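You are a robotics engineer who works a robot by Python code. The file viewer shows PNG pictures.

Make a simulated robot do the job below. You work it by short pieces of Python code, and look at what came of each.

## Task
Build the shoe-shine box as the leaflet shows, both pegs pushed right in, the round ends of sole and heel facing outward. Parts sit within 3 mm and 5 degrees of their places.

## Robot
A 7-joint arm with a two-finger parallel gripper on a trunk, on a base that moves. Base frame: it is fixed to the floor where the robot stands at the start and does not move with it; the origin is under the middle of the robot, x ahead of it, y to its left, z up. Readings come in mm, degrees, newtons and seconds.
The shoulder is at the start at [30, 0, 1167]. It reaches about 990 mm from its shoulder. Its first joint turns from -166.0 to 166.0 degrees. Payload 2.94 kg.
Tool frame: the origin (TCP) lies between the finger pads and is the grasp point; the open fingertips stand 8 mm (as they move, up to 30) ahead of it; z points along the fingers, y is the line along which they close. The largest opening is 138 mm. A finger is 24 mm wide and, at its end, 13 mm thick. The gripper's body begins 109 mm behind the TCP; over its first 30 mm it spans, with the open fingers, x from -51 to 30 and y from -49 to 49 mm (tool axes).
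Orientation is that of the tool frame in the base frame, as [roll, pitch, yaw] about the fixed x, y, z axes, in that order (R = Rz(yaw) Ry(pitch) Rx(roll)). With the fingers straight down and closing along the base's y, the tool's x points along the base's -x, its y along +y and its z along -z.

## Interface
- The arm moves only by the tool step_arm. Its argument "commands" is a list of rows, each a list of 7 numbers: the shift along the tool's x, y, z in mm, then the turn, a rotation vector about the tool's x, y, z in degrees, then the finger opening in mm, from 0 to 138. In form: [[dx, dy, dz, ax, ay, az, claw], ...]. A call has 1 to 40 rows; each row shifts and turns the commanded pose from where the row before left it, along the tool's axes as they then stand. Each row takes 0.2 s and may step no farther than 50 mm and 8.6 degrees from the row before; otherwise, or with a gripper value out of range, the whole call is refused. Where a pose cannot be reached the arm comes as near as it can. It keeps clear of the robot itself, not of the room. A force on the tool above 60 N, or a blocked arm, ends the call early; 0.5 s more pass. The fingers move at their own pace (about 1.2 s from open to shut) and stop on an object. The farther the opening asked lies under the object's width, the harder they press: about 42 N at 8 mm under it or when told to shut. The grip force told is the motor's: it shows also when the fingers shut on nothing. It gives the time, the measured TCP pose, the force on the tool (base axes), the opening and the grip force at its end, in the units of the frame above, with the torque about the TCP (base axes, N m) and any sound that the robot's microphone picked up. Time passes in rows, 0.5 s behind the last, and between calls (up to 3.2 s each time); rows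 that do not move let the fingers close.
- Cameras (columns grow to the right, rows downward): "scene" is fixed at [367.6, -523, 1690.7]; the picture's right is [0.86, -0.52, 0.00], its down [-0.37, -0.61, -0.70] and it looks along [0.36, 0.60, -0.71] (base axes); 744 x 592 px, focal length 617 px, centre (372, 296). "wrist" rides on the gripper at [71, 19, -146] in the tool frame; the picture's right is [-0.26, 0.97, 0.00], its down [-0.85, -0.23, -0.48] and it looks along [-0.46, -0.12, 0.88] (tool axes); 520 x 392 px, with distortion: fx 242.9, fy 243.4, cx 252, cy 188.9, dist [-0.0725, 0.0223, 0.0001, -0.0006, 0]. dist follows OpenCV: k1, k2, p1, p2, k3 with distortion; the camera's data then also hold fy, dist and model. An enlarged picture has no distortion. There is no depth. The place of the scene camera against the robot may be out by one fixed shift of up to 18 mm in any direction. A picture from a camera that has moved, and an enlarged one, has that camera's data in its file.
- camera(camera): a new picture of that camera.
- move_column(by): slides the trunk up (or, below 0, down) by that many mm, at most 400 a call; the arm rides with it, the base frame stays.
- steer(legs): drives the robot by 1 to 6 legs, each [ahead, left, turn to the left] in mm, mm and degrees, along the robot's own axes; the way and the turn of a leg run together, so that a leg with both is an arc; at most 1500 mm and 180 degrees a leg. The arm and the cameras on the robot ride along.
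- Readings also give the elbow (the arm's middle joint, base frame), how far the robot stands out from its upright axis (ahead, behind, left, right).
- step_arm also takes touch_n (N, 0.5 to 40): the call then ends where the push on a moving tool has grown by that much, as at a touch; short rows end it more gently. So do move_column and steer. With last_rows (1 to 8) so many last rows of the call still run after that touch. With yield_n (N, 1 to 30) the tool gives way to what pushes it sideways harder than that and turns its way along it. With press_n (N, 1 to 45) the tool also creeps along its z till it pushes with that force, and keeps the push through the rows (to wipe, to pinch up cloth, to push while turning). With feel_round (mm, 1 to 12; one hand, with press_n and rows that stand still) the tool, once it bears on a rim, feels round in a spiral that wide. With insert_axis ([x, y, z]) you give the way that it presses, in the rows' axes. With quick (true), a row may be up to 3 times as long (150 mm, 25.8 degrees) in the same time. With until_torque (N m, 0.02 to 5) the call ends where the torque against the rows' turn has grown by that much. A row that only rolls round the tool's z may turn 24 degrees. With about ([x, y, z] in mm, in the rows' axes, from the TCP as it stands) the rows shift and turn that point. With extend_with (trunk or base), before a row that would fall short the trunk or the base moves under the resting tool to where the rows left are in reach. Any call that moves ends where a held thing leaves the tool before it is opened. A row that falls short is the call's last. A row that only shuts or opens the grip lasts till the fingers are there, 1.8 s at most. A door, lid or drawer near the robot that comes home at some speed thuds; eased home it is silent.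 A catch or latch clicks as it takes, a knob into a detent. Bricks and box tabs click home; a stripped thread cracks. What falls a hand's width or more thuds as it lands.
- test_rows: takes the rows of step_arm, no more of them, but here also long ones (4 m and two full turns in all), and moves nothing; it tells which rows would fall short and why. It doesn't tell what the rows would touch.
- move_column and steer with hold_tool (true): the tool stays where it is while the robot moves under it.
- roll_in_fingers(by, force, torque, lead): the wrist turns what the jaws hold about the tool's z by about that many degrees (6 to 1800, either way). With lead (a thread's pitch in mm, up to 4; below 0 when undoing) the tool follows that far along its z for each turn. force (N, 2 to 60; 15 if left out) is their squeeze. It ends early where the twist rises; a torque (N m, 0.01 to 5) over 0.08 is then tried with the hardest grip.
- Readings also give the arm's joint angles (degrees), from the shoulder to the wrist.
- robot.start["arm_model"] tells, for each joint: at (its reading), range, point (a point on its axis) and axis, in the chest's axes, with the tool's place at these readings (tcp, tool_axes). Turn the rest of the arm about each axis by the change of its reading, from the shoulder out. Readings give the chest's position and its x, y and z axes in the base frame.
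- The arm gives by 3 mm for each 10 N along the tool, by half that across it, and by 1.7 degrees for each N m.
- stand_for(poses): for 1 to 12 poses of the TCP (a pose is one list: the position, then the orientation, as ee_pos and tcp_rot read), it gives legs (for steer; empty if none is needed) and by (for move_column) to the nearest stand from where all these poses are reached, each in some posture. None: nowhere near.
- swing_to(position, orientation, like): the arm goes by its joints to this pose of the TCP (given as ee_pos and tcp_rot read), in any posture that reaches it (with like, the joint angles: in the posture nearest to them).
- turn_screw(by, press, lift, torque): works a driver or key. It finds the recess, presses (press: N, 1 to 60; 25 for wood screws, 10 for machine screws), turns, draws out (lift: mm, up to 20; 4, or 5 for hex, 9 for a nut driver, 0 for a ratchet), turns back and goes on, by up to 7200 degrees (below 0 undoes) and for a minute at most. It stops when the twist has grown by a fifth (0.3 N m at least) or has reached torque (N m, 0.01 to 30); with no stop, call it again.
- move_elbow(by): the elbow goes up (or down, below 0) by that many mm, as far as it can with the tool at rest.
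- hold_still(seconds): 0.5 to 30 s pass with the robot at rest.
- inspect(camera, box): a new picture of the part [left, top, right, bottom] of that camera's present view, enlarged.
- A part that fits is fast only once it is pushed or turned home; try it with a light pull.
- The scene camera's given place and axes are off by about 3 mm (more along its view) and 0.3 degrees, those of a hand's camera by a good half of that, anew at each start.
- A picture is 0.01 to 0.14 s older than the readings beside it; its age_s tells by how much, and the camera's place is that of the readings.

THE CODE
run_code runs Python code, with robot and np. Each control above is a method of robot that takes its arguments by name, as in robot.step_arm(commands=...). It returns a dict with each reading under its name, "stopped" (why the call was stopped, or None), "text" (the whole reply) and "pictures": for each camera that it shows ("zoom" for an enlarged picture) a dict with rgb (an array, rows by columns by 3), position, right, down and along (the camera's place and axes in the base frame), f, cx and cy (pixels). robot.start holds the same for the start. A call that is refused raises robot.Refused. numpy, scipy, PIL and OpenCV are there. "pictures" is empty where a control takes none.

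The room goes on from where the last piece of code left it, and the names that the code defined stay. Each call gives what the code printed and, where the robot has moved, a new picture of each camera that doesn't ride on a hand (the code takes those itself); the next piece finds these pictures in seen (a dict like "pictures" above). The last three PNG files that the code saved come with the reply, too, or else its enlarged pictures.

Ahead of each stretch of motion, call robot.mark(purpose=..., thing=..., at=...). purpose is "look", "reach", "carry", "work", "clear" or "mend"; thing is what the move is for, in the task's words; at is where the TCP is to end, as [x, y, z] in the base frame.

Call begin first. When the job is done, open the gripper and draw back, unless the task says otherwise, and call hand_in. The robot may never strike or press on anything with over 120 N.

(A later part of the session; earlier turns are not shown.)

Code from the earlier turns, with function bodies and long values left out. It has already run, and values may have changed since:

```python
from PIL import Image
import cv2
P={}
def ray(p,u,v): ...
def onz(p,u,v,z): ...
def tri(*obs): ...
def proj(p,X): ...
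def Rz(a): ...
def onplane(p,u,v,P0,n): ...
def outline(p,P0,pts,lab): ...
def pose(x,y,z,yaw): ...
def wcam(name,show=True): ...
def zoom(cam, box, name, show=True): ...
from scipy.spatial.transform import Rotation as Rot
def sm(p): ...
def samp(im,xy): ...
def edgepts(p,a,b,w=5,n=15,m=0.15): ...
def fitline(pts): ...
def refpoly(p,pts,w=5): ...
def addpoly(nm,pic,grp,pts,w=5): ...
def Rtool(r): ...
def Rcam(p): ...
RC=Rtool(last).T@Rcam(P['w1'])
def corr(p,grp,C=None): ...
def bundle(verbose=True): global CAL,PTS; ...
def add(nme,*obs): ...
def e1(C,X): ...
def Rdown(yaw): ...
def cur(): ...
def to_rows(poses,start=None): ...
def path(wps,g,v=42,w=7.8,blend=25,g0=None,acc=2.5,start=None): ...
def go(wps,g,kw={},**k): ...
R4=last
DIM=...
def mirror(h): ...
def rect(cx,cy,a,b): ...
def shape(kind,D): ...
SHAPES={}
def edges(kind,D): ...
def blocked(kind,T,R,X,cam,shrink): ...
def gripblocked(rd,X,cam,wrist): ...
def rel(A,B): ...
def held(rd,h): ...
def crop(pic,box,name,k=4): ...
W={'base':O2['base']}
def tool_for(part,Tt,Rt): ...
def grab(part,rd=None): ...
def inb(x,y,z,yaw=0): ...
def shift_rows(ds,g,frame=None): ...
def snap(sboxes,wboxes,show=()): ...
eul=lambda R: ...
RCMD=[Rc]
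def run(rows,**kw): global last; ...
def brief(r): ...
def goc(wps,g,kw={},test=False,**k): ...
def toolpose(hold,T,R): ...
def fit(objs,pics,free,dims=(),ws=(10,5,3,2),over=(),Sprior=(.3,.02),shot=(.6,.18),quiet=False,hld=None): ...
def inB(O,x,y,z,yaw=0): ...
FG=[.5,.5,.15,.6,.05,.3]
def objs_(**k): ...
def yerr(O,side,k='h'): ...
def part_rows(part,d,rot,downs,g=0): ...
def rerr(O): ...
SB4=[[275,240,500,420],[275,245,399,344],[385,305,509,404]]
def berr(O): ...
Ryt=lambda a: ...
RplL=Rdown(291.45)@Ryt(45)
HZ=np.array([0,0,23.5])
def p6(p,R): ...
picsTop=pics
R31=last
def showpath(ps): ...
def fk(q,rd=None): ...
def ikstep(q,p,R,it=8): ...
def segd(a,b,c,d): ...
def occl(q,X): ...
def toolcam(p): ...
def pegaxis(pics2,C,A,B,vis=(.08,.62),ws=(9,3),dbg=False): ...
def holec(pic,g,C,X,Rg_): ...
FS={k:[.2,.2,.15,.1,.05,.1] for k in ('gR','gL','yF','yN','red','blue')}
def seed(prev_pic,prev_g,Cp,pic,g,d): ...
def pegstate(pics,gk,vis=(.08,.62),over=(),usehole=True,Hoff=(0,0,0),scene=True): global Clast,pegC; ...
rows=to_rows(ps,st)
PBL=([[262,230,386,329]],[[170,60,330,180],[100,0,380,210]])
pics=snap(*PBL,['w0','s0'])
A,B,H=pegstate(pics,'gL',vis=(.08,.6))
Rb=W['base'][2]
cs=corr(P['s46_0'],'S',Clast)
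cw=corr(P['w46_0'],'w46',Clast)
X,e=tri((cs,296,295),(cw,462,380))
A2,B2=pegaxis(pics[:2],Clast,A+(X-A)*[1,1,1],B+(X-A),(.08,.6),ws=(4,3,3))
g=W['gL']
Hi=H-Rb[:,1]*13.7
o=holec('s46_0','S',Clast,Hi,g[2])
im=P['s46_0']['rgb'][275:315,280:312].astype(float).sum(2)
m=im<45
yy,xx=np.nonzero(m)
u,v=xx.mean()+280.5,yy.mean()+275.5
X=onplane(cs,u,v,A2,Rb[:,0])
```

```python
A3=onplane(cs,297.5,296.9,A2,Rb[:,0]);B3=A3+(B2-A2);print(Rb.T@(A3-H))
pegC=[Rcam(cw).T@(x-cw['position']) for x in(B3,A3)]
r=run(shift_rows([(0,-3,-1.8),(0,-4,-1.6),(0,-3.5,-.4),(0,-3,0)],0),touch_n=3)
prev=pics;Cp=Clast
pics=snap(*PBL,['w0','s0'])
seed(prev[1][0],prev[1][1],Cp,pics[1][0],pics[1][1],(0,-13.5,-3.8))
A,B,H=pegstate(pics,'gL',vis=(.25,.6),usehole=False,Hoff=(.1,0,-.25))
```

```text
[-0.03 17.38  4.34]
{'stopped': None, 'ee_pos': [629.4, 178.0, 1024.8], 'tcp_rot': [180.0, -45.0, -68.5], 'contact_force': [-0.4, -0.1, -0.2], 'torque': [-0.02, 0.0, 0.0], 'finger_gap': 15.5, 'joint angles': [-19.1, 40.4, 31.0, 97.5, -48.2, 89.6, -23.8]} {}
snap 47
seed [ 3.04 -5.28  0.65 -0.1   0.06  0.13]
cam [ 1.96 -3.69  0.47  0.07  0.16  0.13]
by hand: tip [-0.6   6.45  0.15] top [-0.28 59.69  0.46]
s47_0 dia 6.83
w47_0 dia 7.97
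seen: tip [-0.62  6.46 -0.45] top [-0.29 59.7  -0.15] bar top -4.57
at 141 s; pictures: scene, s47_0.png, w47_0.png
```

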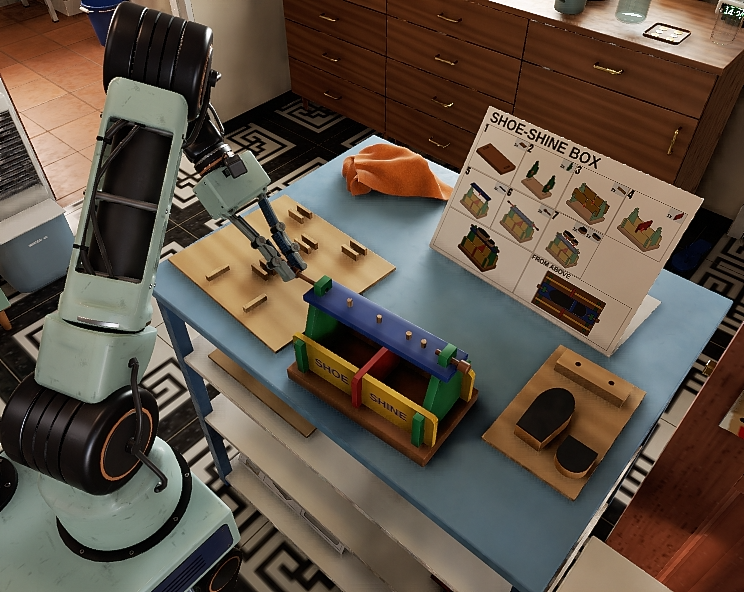

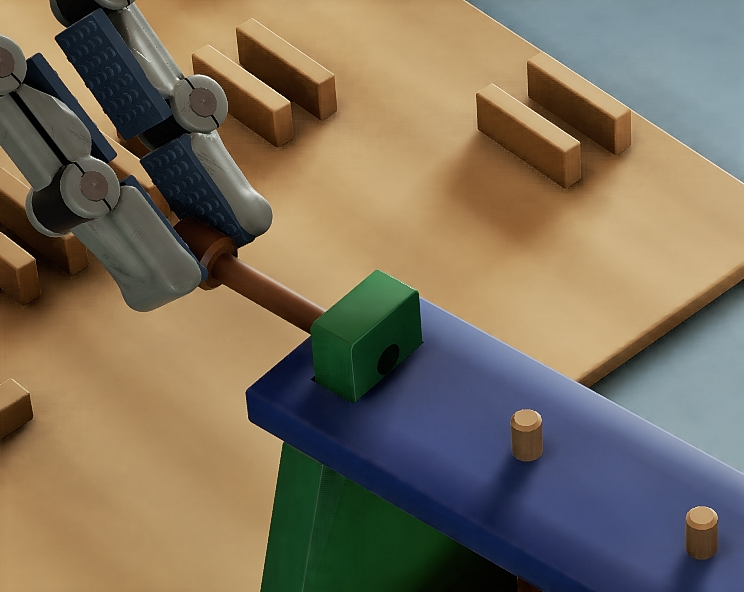

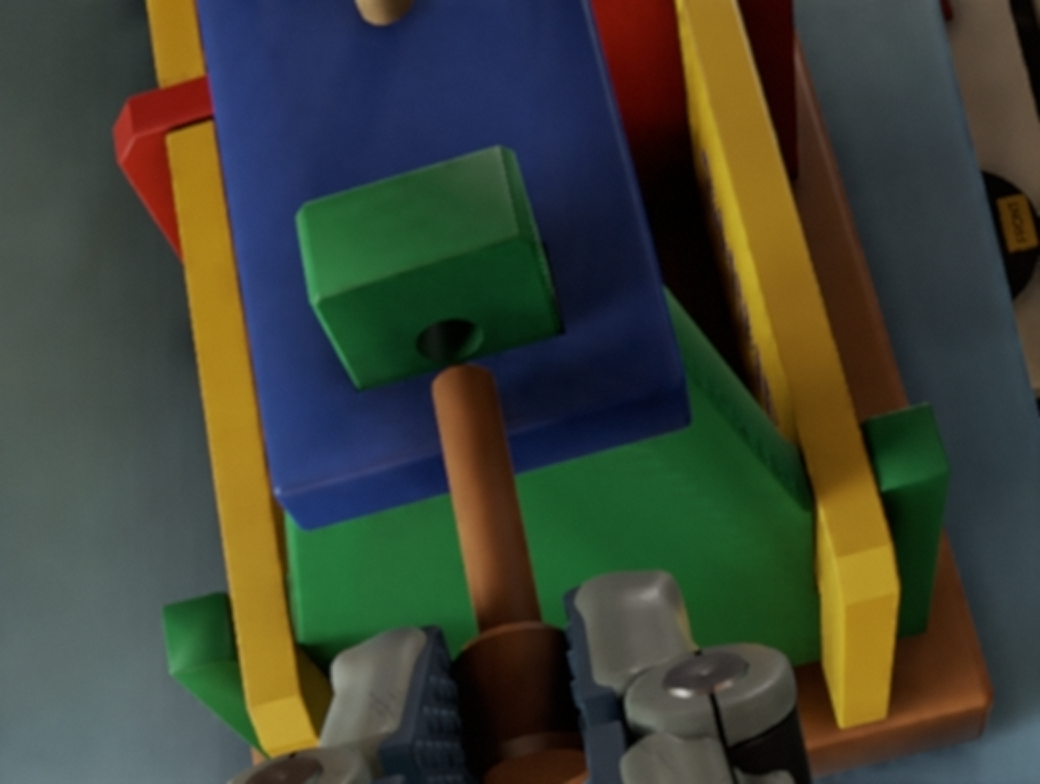

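```python
robot.mark(purpose='work',thing='second peg',at=[float(v) for v in cur()[0]+W['base'][2]@[0.5,-32.5,-.2]])
r=run(shift_rows([(.45,-2.5,0),(0,-2,0),(0,-1.5,0),(0,-1,0),(0,-1,0),(0,-1.5,0),(0,-2,0),(0,-2.5,0)],0),touch_n=3)
prev=pics;Cp=Clast
pics=snap(*PBL,['w0','s0'])
seed(prev[1][0],prev[1][1],Cp,pics[1][0],pics[1][1],(.4,-14,0))
A,B,H=pegstate(pics,'gL',vis=(.45,.65),usehole=False,Hoff=(.1,0,-.25))
```

```text
{'stopped': None, 'ee_pos': [635.1, 165.9, 1023.1], 'tcp_rot': [180.0, -45.0, -68.5], 'contact_force': [0.6, 0.9, -0.8], 'torque': [0.03, 0.02, 0.04], 'finger_gap': 15.5, 'joint angles': [-17.8, 39.4, 30.7, 99.3, -48.5, 88.3, -24.3]} {}
snap 48
seed [ 2.85 -5.78  1.28  0.21  0.25  0.07]
cam [ 2.21 -4.61  0.81  0.2   0.25  0.07]
by hand: tip [-0.36 -6.33 -0.28] top [-0.03 46.91  0.01]
s48_0 dia 6.66
w48_0 dia 8.29
seen: tip [ 0.32 -6.22 -1.97] top [-0.77 46.87  0.6 ] bar top -4.6
at 143 s; pictures: scene, s48_0.png, w48_0.png
```

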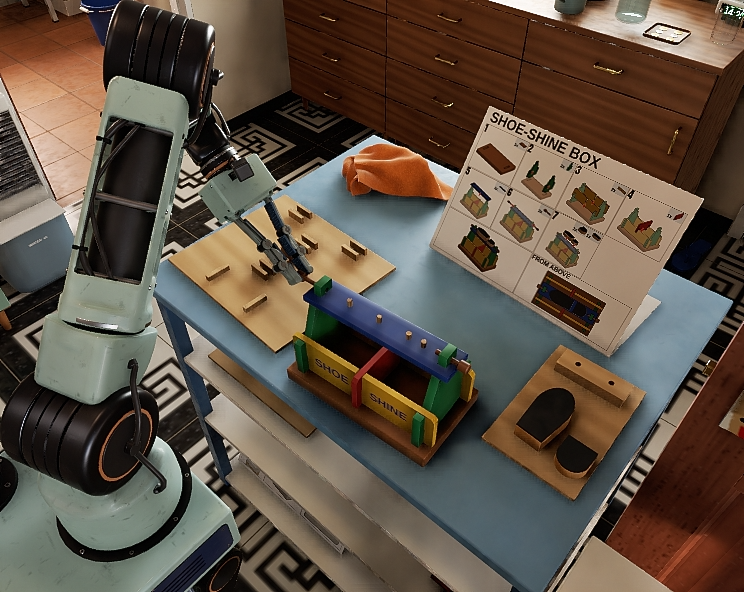

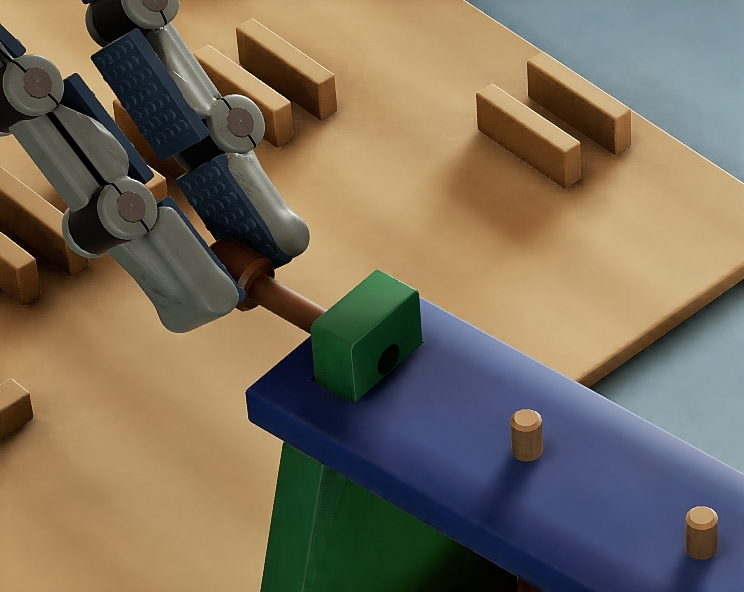

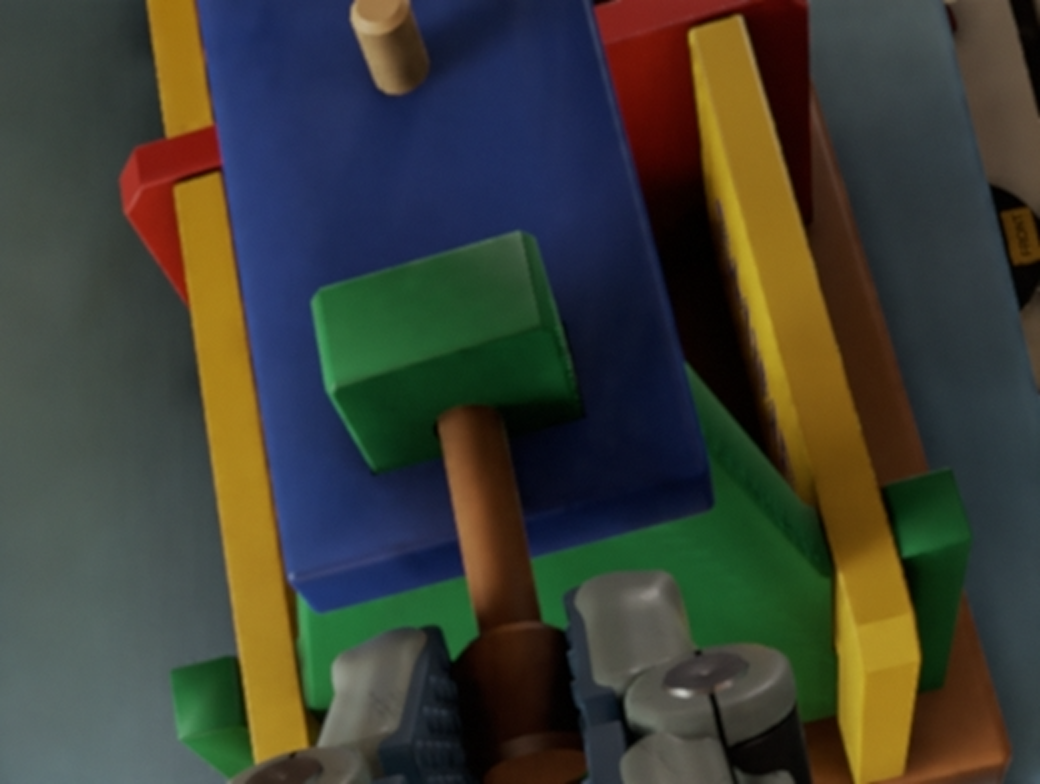

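```python
r=run(shift_rows([(.1,-3,.1),(0,-3.5,0),(0,-3.5,0),(0,-3.5,0),(0,-3,0),(0,-2,0),(0,-1.5,0),(0,-1.3,0)],0),touch_n=4)
prev=pics;Cp=Clast
pics=snap(*PBL,['w0','s0'])
def imshift(a,b,box):
    f=lambda p: P[p]['rgb'][box[1]:box[3],box[0]:box[2]].astype(np.float32).mean(2)
    return cv2.phaseCorrelate(f(a),f(b),cv2.createHanningWindow((box[2]-box[0],box[3]-box[1]),cv2.CV_32F))
print(imshift(prev[0][0],pics[0][0],(480,390,576,486)))
```

```text
{'stopped': None, 'ee_pos': [642.0, 146.5, 1023.2], 'tcp_rot': [179.9, -44.7, -68.5], 'contact_force': [0.0, 0.3, 0.0], 'torque': [-0.01, 0.0, 0.02], 'finger_gap': 15.5, 'joint angles': [-15.8, 37.7, 30.2, 102.1, -49.1, 86.3, -25.1]} {}
snap 49
((5.575647413611151, 3.0092329822901434), 0.7790532482581006)
at 145 s; pictures: scene, s49_0.png, w49_0.png
```

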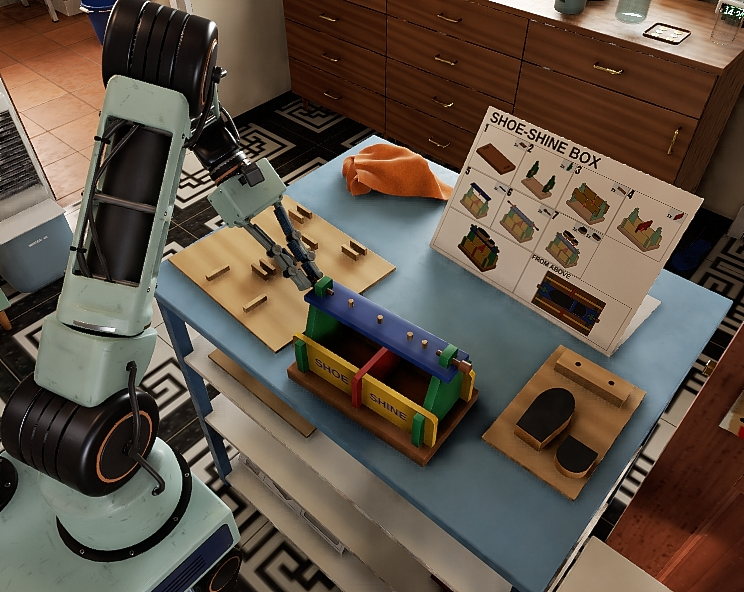

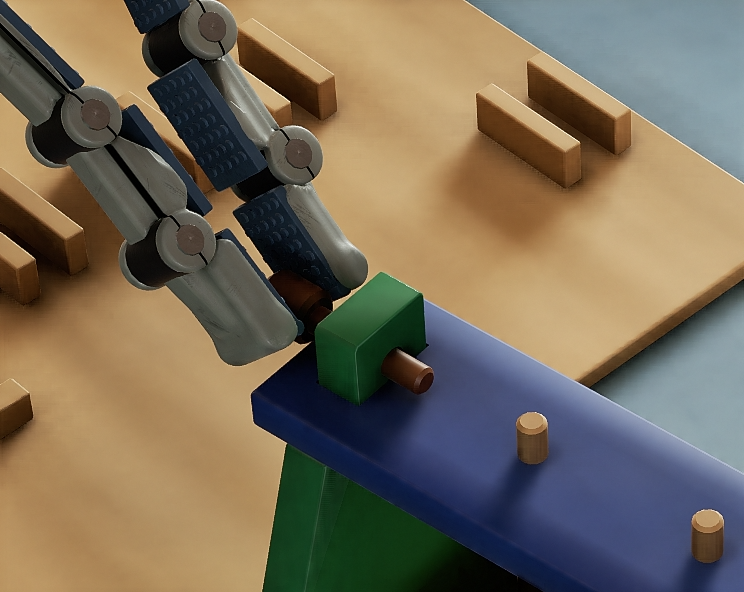

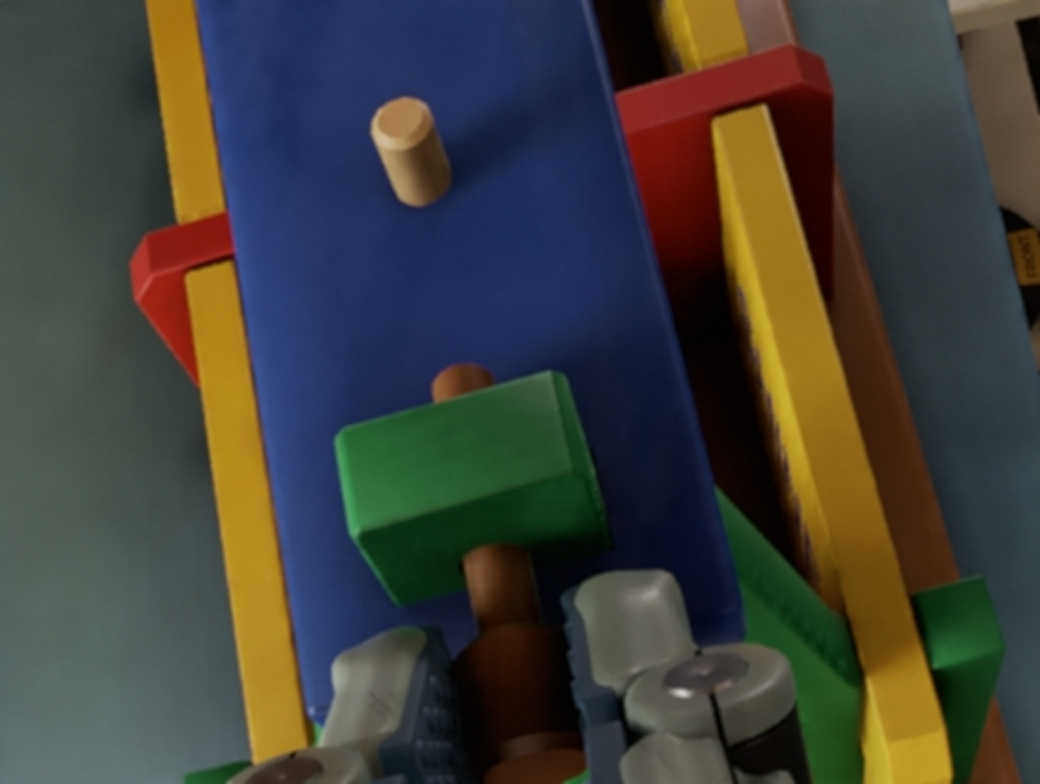

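```python
robot.mark(purpose='clear',thing='second peg',at=[float(v) for v in cur()[0]-RplL[:,2]*45])
r=run([[0,0,0,0,0,0,34],[0,0,-4,0,0,0,34],[0,0,-8,0,0,0,34],[0,0,-15,0,0,0,34],[0,0,-18,0,0,0,34]])
pics=snap(PBL[0]+SB4,PBL[1],['w0']);picsL=pics
O,C,D=fit(W,pics,{**FS,'gL':FG,'gR':FG,'blue':[.5,2,.3,.1,.2,.2]},shot=(1.5,.2),ws=(14,8,5,3,2))
p=zoom('scene',[518,262,622,345],'top',False)
src=np.array([(235,72),(642,304),(509,533),(119,294)],float)
l5=dict(p,f=4298.8,cx=-989.6,cy=250.7)
src=np.array([proj(p,ray(l5,*uv)[0]+1000*ray(l5,*uv)[1])[0] for uv in src]);src=refpoly(p,src,4);print(src)
Hm=cv2.getPerspectiveTransform(src.astype(np.float32)-.5,np.float32([[-140,-79],[140,-79],[140,79],[-140,79]])*4+np.float32([640,340])-.5)
im=cv2.warpPerspective(p['rgb'],Hm,(1280,680),flags=cv2.INTER_CUBIC);Image.fromarray((255*(im/255)**.6).astype(np.uint8)).save('rect.png');RECT=im
zoom('scene',[495,380,625,485],'s_sole2')
```

```text
{'stopped': None, 'ee_pos': [630.1, 174.9, 1053.8], 'tcp_rot': [-180.0, -44.7, -68.5], 'contact_force': [-0.3, 0.5, 0.0], 'torque': [0.03, 0.04, 0.0], 'finger_gap': 33.2, 'joint angles': [-18.6, 37.2, 31.2, 97.0, -46.8, 91.6, -26.6]} {}
snap 50
n 2568 of 3162 med px 0.3
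gR [ 741.86 -106.88  866.33] [-0.04  0.07 21.71] | rel base [   0.18 -115.39   -0.57] [-0.04  0.07  0.26]
gL [657.79 107.04 867.09] [ 0.01 -0.1  21.88] | rel base [  0.15 114.46   0.19] [ 0.01 -0.1   0.43]
yF [747.44  18.56 868.78] [  0.17   0.   -68.47] | rel base [51.24 -0.67  1.88] [  0.17   0.   -89.92]
yN [651.43 -19.03 868.31] [  0.17   0.03 -68.51] | rel base [-51.86  -0.56   1.41] [  0.17   0.03 -89.96]
red [699.26  -0.24 868.  ] [ 0.03 -0.04 21.57] | rel base [-0.48 -0.55  1.1 ] [ 0.03 -0.04  0.12]
blue [ 699.77   -0.45 1004.66] [ 0.09 -0.02 21.61] | rel base [ -0.08  -0.94 137.76] [ 0.09 -0.02  0.16]
 cam S [-0.09 -0.37  0.77  0.02  0.   -0.01]
 cam w50 [ 1.21 -3.37 -0.65 -0.13  0.08  0.01]
[[213.47  58.46]
 [631.64 296.69]
 [495.6  533.27]
 [ 93.47 288.1 ]]
at 147 s; pictures: scene, w50_0.png, rect.png, s_sole2.png
```

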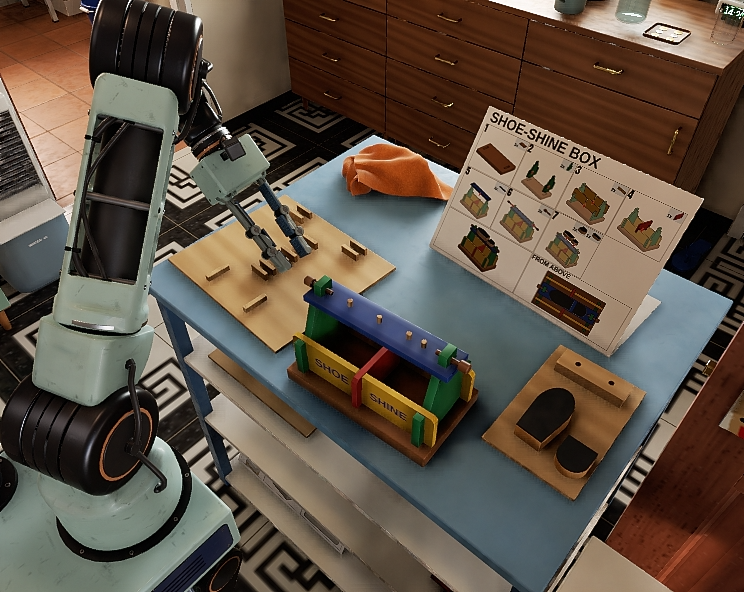

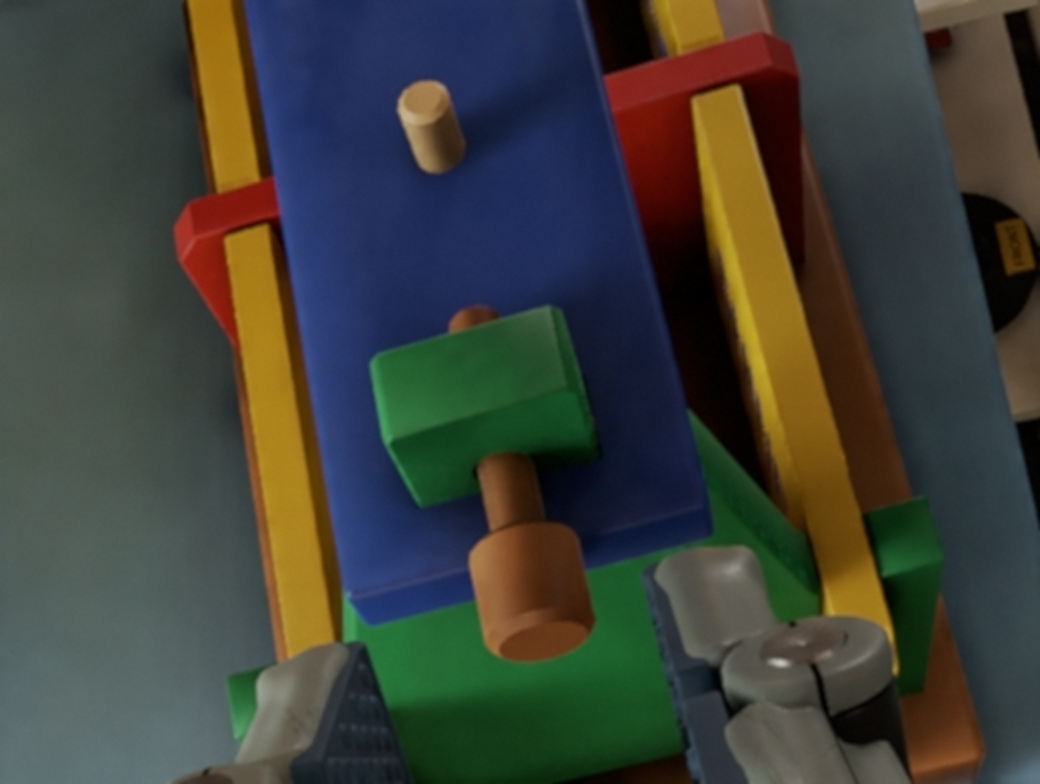

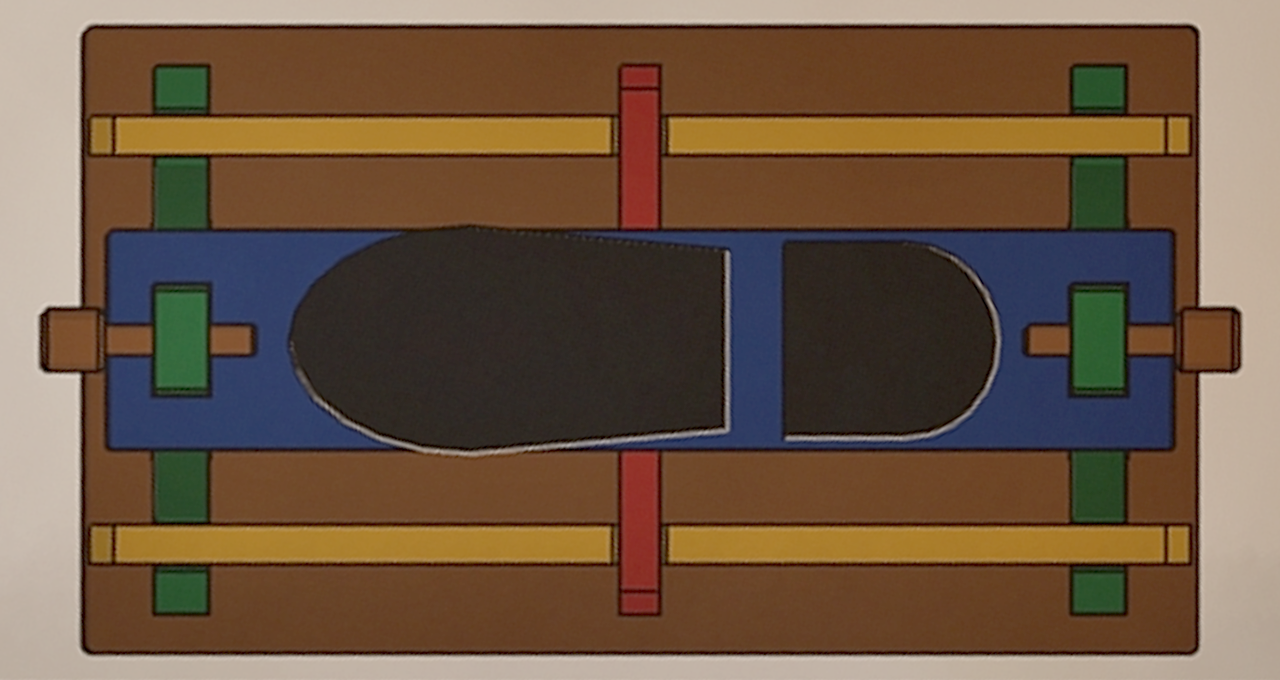

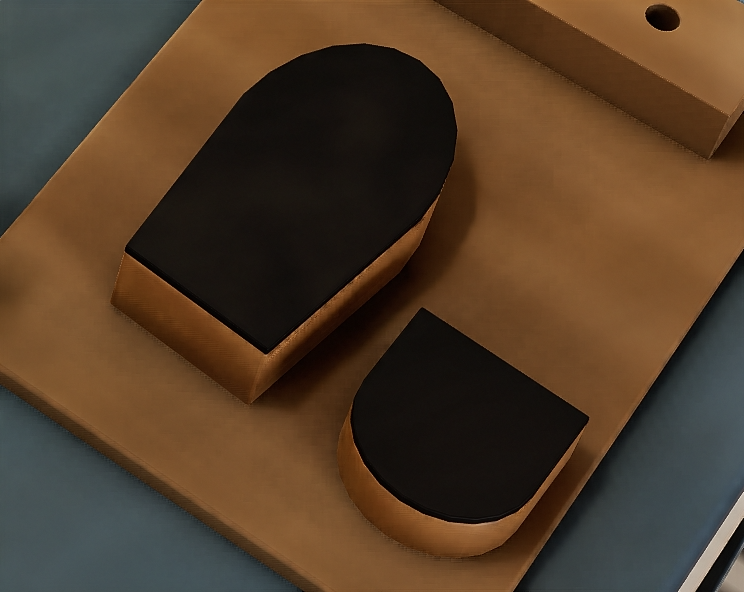

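```python
cw=corr(P['w50_0'],'w50',C);b=O['blue']
print('L peg head top',b[2].T@(onz(cw,541,639,b[1][2]+4.4)-b[1]))
DIM.update(s0=22.2,sw0=22.8,s1=42.5,sw1=28.8,s2=87.9,h0=35.9,hw=25,h2=89.9)
def _sole(d):
    a=np.linspace(0,np.pi,13);return [np.r_[[[d.sw0,-d.s0]],np.c_[d.sw1*np.cos(a),d.s1+(d.s2-d.s1)*np.sin(a)],[[-d.sw0,-d.s0]]]-[0,33]],-26,0,np.eye(3)
def _heel(d):
    a=np.linspace(0,np.pi,13);return [np.r_[[[d.hw,-d.h0]],np.c_[d.hw*np.cos(a),-(d.h2-d.hw)-d.hw*np.sin(a)],[[-d.hw,-d.h0]]]+[0,61.8]],-20,0,np.eye(3)
SHAPES.update(sole=_sole,heel=_heel)
def frm(a,b):
    x=(a-b)*[1,1,0];x/=np.linalg.norm(x);return np.c_[x,np.cross([0,0,1],x),[0,0,1]]
Rs=frm(PTS['sole0'],PTS['sole1']);Rh=frm(PTS['heel0'],PTS['heel1'])
ob={'sole':['sole',(PTS['sole0']+PTS['sole1'])/2+Rs@[0,55.2,0],Rs],'heel':['heel',(PTS['heel0']+PTS['heel1'])/2-Rh@[0,25.9,0],Rh]}
O5,C5,D5=fit(ob,[('s_sole','S',None),('w31t','w31',R31),('w4s','w4',R4),('w30_1','w30',picsTop[-1][2])],{k:[2,2,2,2,.3,1] for k in ob},dims=['sw0','s1','sw1','s2','hw','h2'],over=['s_sole','w31t'])
for uv in [(249,404),(110,302)]: print(O5['sole'][2].T@(onplane(corr(P['s_sole'],'S'),*uv,O5['sole'][1]-55.2*O5['sole'][2][:,1],O5['sole'][2][:,1])-O5['sole'][1]))
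```

```text
L peg head top [ -0.13 149.79   4.18]
n 565 of 583 med px 0.28
sole [ 887.94 -193.9   876.3 ] [  0.73  -0.05 -75.76]
heel [ 871.94 -269.14  867.96] [  1.91  -0.24 -73.56]
 cam S [ 0.15 -0.02  0.04  0.   -0.01 -0.01]
 cam w30 [ 0.05  0.12 -0.02  0.04 -0.04  0.07]
 cam w31 [-0.23 -0.09 -0.06  0.    0.02 -0.02]
 cam w4 [-0.43  0.12  0.09 -0.01  0.01  0.04]
{'sw0': 23.28, 's1': 42.86, 'sw1': 29.12, 's2': 87.89, 'hw': 25.16, 'h2': 89.83}
[ 22.54 -55.2  -26.84]
[-23.09 -55.2  -27.12]
at 147 s; pictures: o_s_sole.png, o_w31t.png
```

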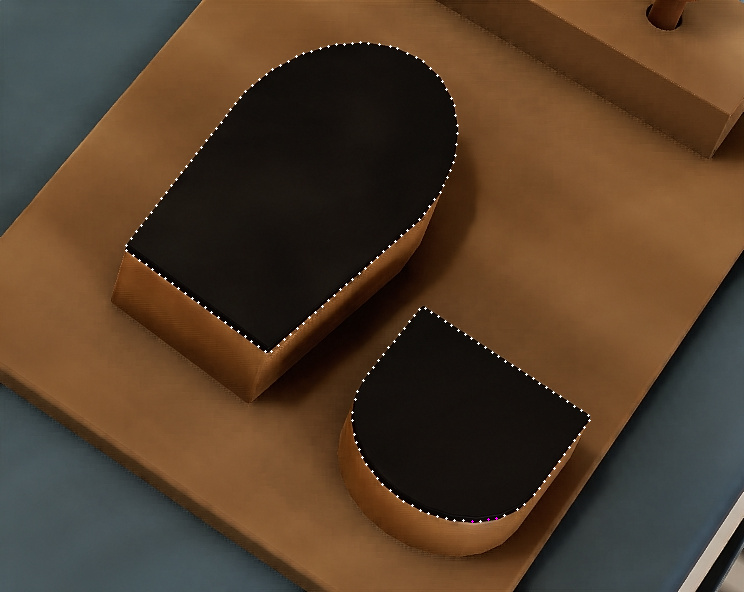

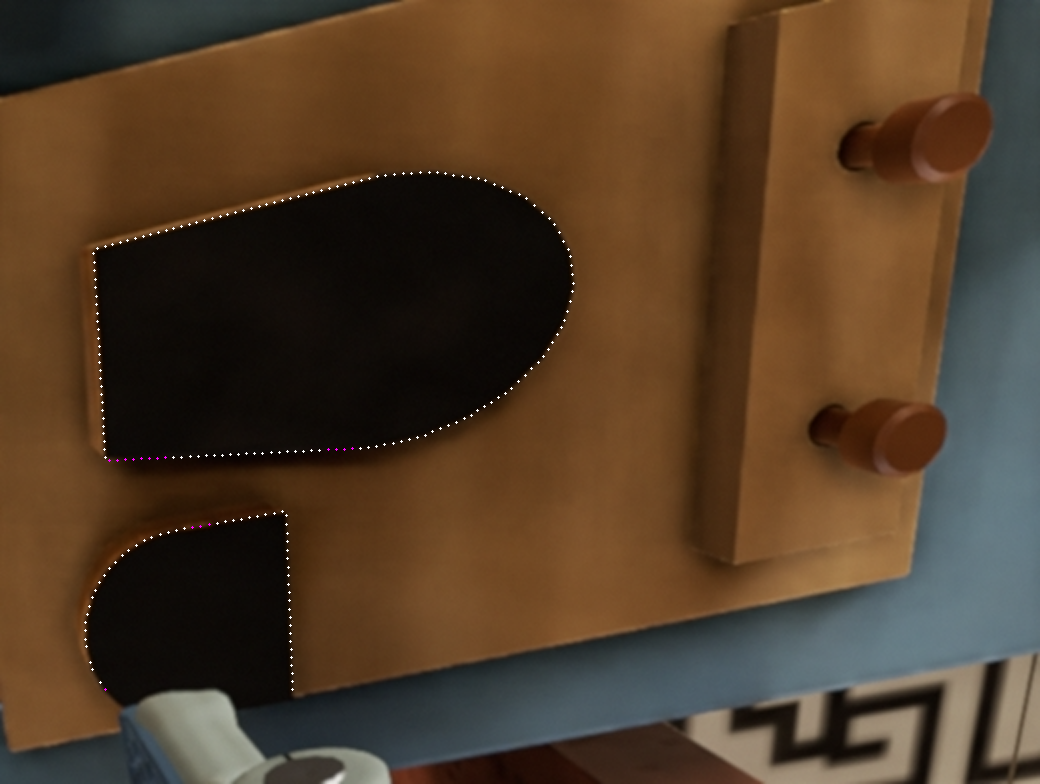

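```python
for k in ['sw0','s1','sw1','s2','hw','h2']: DIM[k]=float(D5[k])
DIM['sw0']=23.1;DIM['sw1']=29.0;DIM['hw']=25.05
for k in('gL','gR','blue'): W[k]=O[k]
SO=['sole',O5['sole'][1],Rz(-75.76)];HE=['heel',np.r_[O5['heel'][1][:2],868.3],Rz(-73.56)]
gS=SO[1]+SO[2]@[0,9,0];Rs_=Rdown(194.24)
st=(cur()[0],RCMD[0])
Rmid=Rot.from_matrix(RCMD[0]).as_matrix()@Rot.from_rotvec(Rot.from_matrix(RCMD[0].T@Rs_).as_rotvec()*.15).as_matrix()
ps=path([(inb(35,165,245)[0],Rmid),(np.r_[gS[:2],1030],Rs_),(np.r_[gS[:2],914],Rs_)],70,start=st,blend=28)
rows=to_rows(ps,st);t=robot.test_rows(commands=rows)['text'];print(len(rows),t);showpath(ps)
```

```text
19 every row is in reach
[  2. 165. 171.] [-17. 228. 356.] [  5. 377. 386.]
[ 11. 159. 186.] [ -9. 219. 371.] [ 21. 365. 406.]
[ 25. 149. 210.] [  3. 205. 397.] [ 47. 345. 439.]
[ 36. 125. 217.] [ 10. 175. 405.] [ 69. 308. 455.]
[ 42.  90. 209.] [ 13. 135. 398.] [ 83. 258. 457.]
[ 48.  56. 201.] [ 15.  96. 390.] [ 96. 207. 458.]
[ 54.  21. 193.] [ 16.  57. 382.] [107. 155. 459.]
[ 61. -14. 185.] [ 18.  19. 374.] [115. 102. 459.]
[ 68. -48. 177.] [ 19. -18. 365.] [121.  49. 458.]
[ 75. -83. 169.] [ 21. -55. 356.] [125.  -4. 457.]
[  83. -117.  162.] [ 22. -90. 346.] [126. -57. 454.]
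[  90. -152.  154.] [  24. -125.  337.] [ 125. -109.  451.]
[  98. -187.  146.] [  26. -160.  327.] [ 123. -160.  446.]
[ 106. -222.  139.] [  29. -194.  317.] [ 118. -210.  441.]
[ 112. -248.  123.] [  31. -218.  299.] [ 114. -246.  425.]
[ 113. -251.   85.] [  31. -221.  261.] [ 113. -251.  387.]
[ 113. -251.   47.] [  31. -221.  223.] [ 113. -251.  349.]
[ 113. -251.   25.] [  31. -221.  201.] [ 113. -251.  327.]
[ 113. -251.   17.] [  31. -221.  193.] [ 113. -251.  319.]
at 147 s; pictures: scene
```

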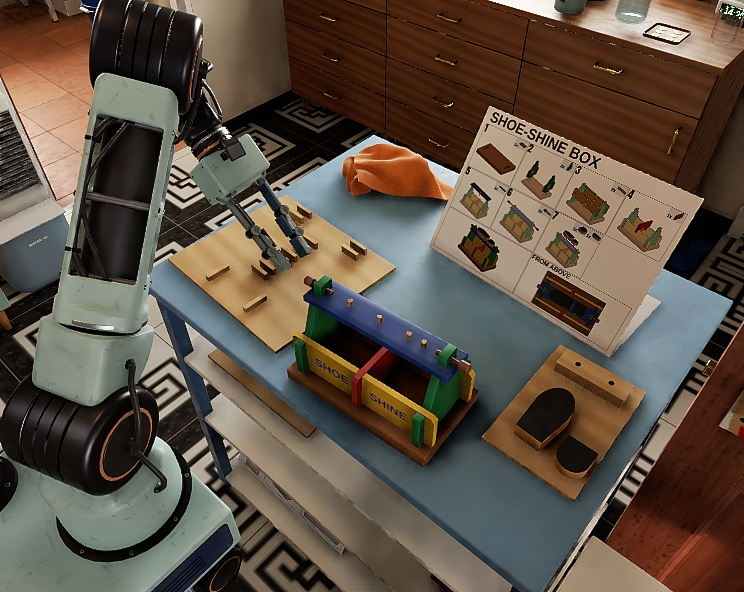

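```python
robot.mark(purpose='reach',thing='sole',at=[float(gS[0]),float(gS[1]),887])
goc([(inb(35,165,245)[0],Rmid),(np.r_[gS[:2],1060],Rs_),(np.r_[gS[:2],914],Rs_)],70,test=True,blend=35)
pics=snap([[495,380,625,485]],[[120,50,380,246]],['w0'])
O,C,D=fit({'sole':SO,'heel':HE},pics[1:],{k:[.1,.1,.1,.05,.05,.05] for k in('sole','heel')},shot=(2,.15),ws=(20,10,5,3,2),over=[pics[1][0]])
def tcp_seen(pic,g,C):
    c=corr(P[pic],g,C);R=Rcam(c)@RC.T;return c['position']-R@np.array([70.43,19.78,-146.09]),R
t_,R_=tcp_seen(pics[1][0],pics[1][1],C);print(t_,eul(R_),SO[2].T@(t_-SO[1]))
```

```text
20 every row is in reach
{'stopped': None, 'ee_pos': [898.0, -189.6, 915.0], 'tcp_rot': [179.9, 0.0, -165.8], 'contact_force': [-0.4, 0.6, 0.2], 'torque': [-0.03, 0.02, 0.01], 'finger_gap': 69.3, 'joint angles': [34.9, 52.3, 12.6, 74.1, -12.0, 55.0, -16.5]} {}
snap 51
n 96 of 271 med px 0.27
sole [ 887.95 -193.91  876.3 ] [  0.    -0.   -75.76]
heel [ 871.93 -269.14  868.3 ] [  0.    -0.   -73.56]
 cam w51 [ 1.31 -0.56 -1.38  0.03  0.01  0.  ]
[ 898.06 -189.62  911.66] [ 179.77    0.09 -165.55] [-1.66 10.86 35.36]
at 152 s; pictures: scene, w51_0.png, o_w51_0.png
```

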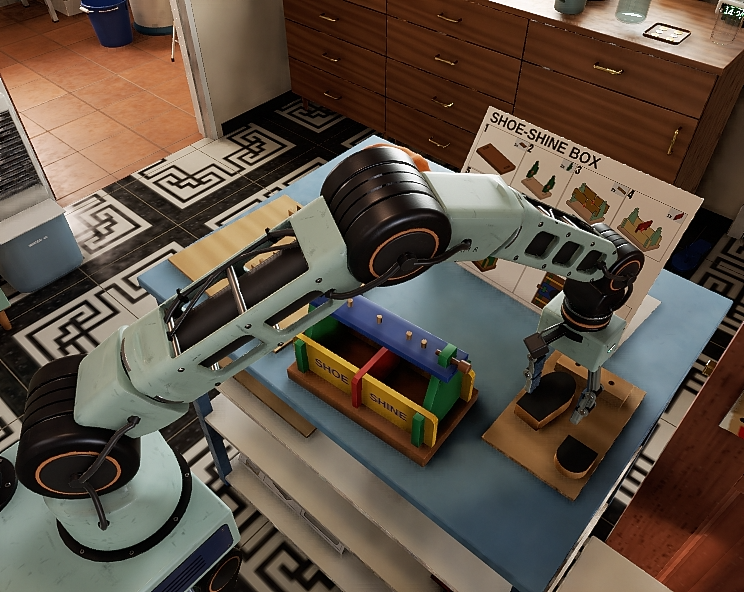

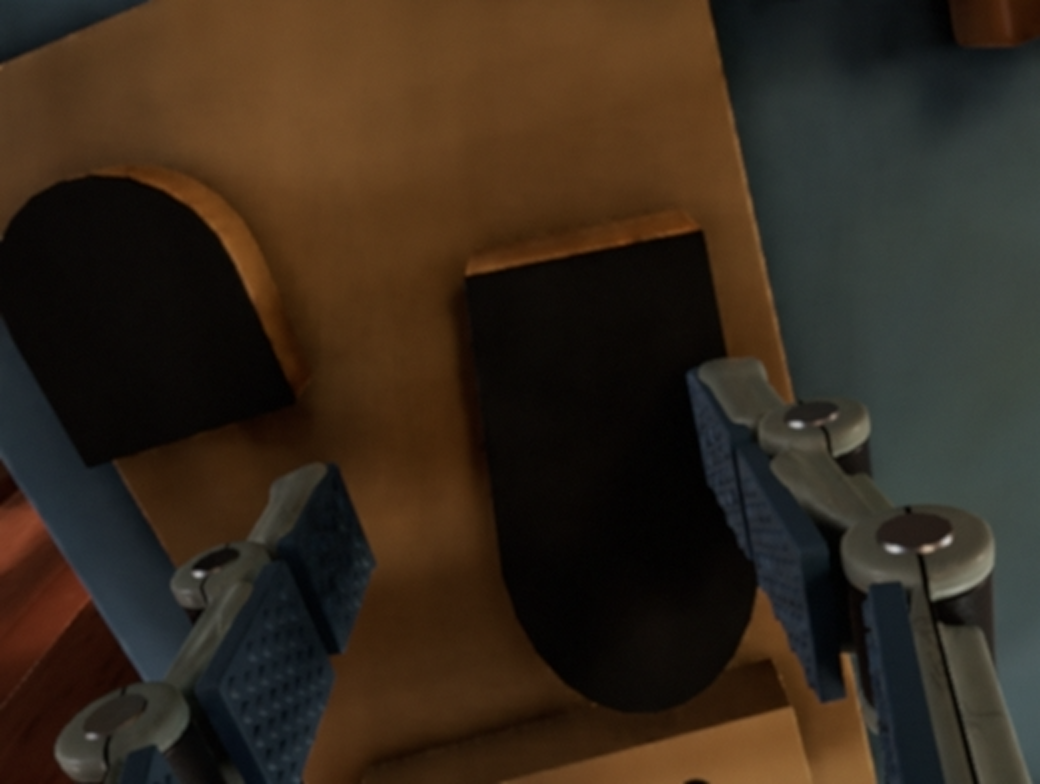

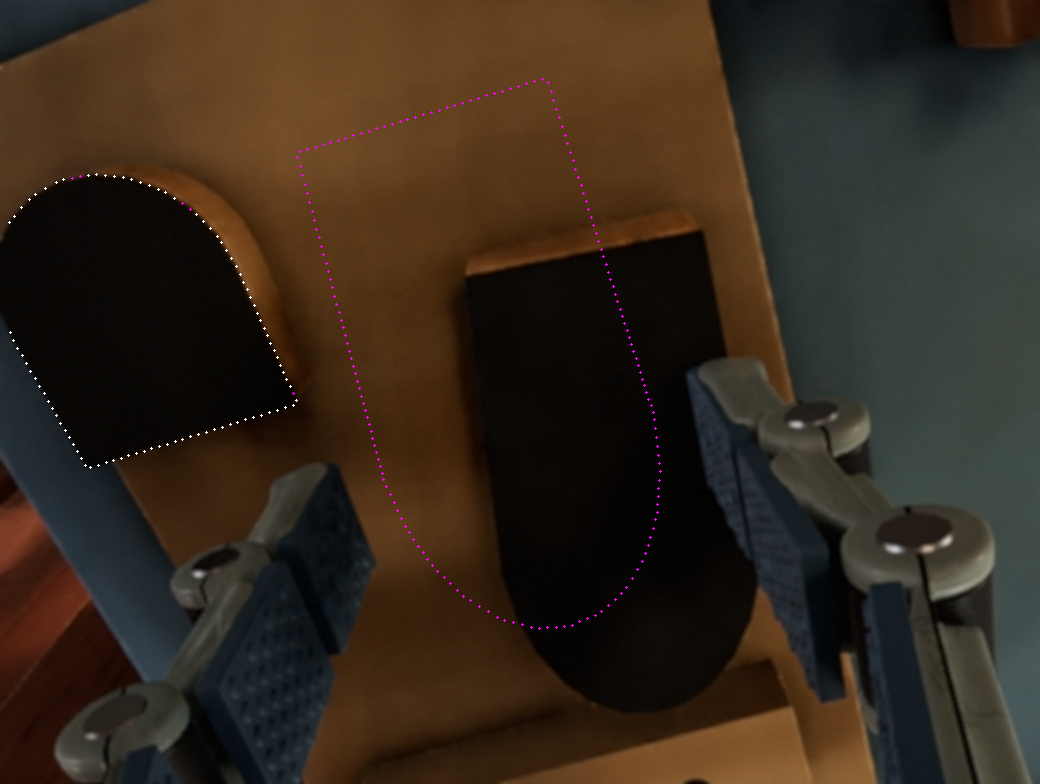

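```python
prev=pics
pics=snap([[495,340,645,485]],[[120,50,380,246]],['s0'])
print(imshift(prev[1][0],pics[1][0],(440,180,740,340)))
cw=corr(P[pics[1][0]],prev[1][1],C)
a,b=onz(cw,467,276,876.3),onz(cw,703,231,876.3);Rs=frm(a,b);SO=['sole',(a+b)/2+Rs@[0,55.2,0],Rs];print(SO[1],eul(Rs),np.linalg.norm(a-b))
O,C,D=fit({'sole':SO,'heel':HE},pics,{'heel':[.1,.1,.3,.05,.05,.05],'sole':[2,2,.2,.05,.05,1]},shot=(2,.15),ws=(12,8,5,3,2),over=[pics[1][0]])
SO=O['sole']
t_,R_=tcp_seen(pics[1][0],pics[1][1],C);print(t_,eul(R_),SO[2].T@(t_-SO[1]))
```

```text
snap 52
((0.0011454993490929155, 0.06546925730778241), 0.9643158327738444)
[ 912.65 -168.92  876.3 ] [  0.     0.   -80.25] 44.82958110083224
n 304 of 333 med px 0.34
heel [ 871.91 -269.14  868.52] [  0.01  -0.01 -73.55]
sole [ 912.33 -168.5   876.19] [  0.02   0.   -79.97]
 cam S [ 0.18  0.    0.04  0.   -0.01 -0.01]
 cam w52 [ 1.06 -0.81 -1.01  0.09 -0.01  0.1 ]
[ 897.87 -189.6   912.06] [ 179.72    0.12 -165.45] [ 18.26 -17.9   35.87]
at 152 s; pictures: s52_0.png, o_w52_0.png
```

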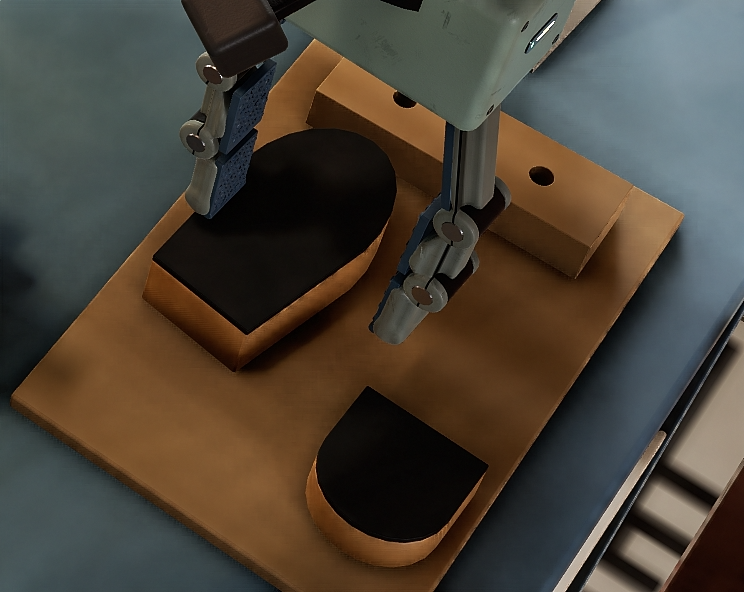

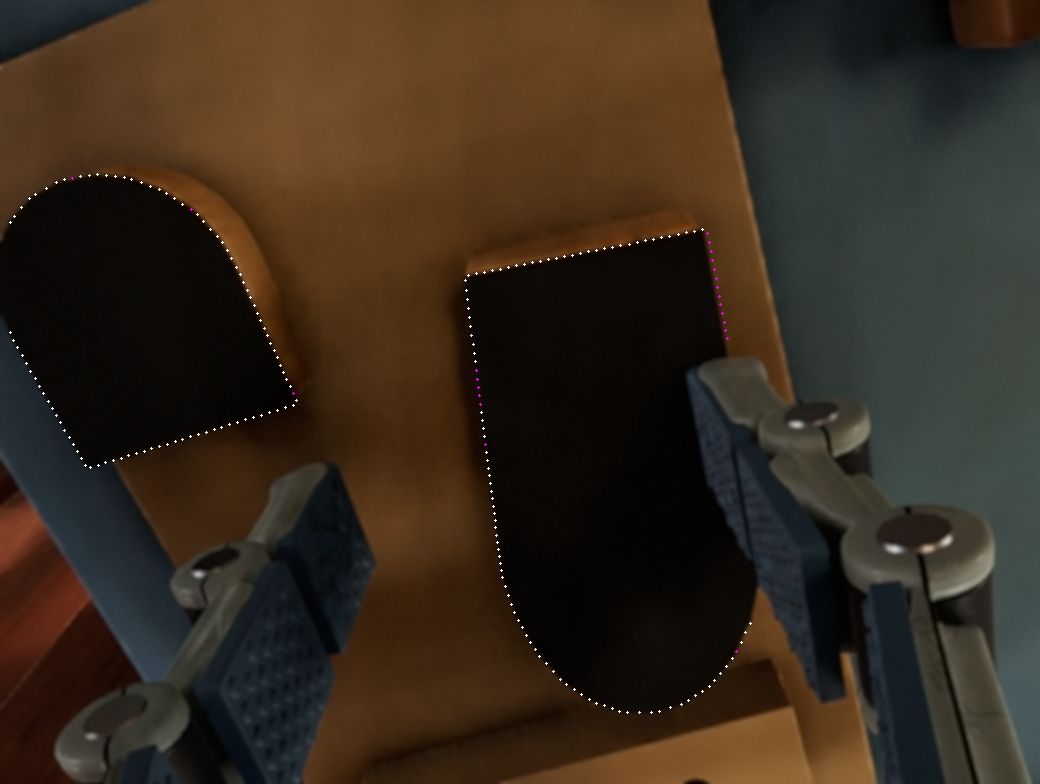

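```python
gS=SO[1]+SO[2]@[0,8,0];Rs_=Rdown(190.0)
robot.mark(purpose='reach',thing='sole',at=[float(gS[0]),float(gS[1]),887])
goc([(np.r_[gS[:2],916],Rs_)],76,v=22)
pics=snap([[495,340,645,485]],[[120,50,380,246]])
O,C,D=fit({'sole':SO,'heel':HE},pics,{'heel':[.1,.1,.3,.05,.05,.05],'sole':[2,2,.2,.05,.05,1]},shot=(2,.15),ws=(16,8,5,3,2),over=[pics[1][0]])
t_,R_=tcp_seen(pics[1][0],pics[1][1],C);print(t_,eul(R_),O['sole'][2].T@(t_-O['sole'][1]))
```

```text
{'stopped': None, 'ee_pos': [919.1, -168.3, 915.8], 'tcp_rot': [179.9, -0.2, -170.1], 'contact_force': [-0.2, 0.5, -0.1], 'torque': [0.06, 0.01, -0.03], 'finger_gap': 76.5, 'joint angles': [31.4, 55.0, 11.4, 68.0, -11.0, 58.2, -10.8]} {}
snap 53
n 325 of 353 med px 0.47
heel [ 871.92 -269.14  868.32] [  0.    -0.   -73.56]
sole [ 912.44 -168.4   876.2 ] [  0.06   0.01 -79.72]
 cam S [ 0.15 -0.01 -0.03 -0.   -0.01 -0.01]
 cam w53 [ 0.05  0.68 -0.07 -0.11  0.24  0.15]
[ 919.3  -166.41  915.09] [ 179.85   -0.32 -169.96] [-0.75  7.15 38.89]
at 153 s; pictures: scene, o_w53_0.png
```

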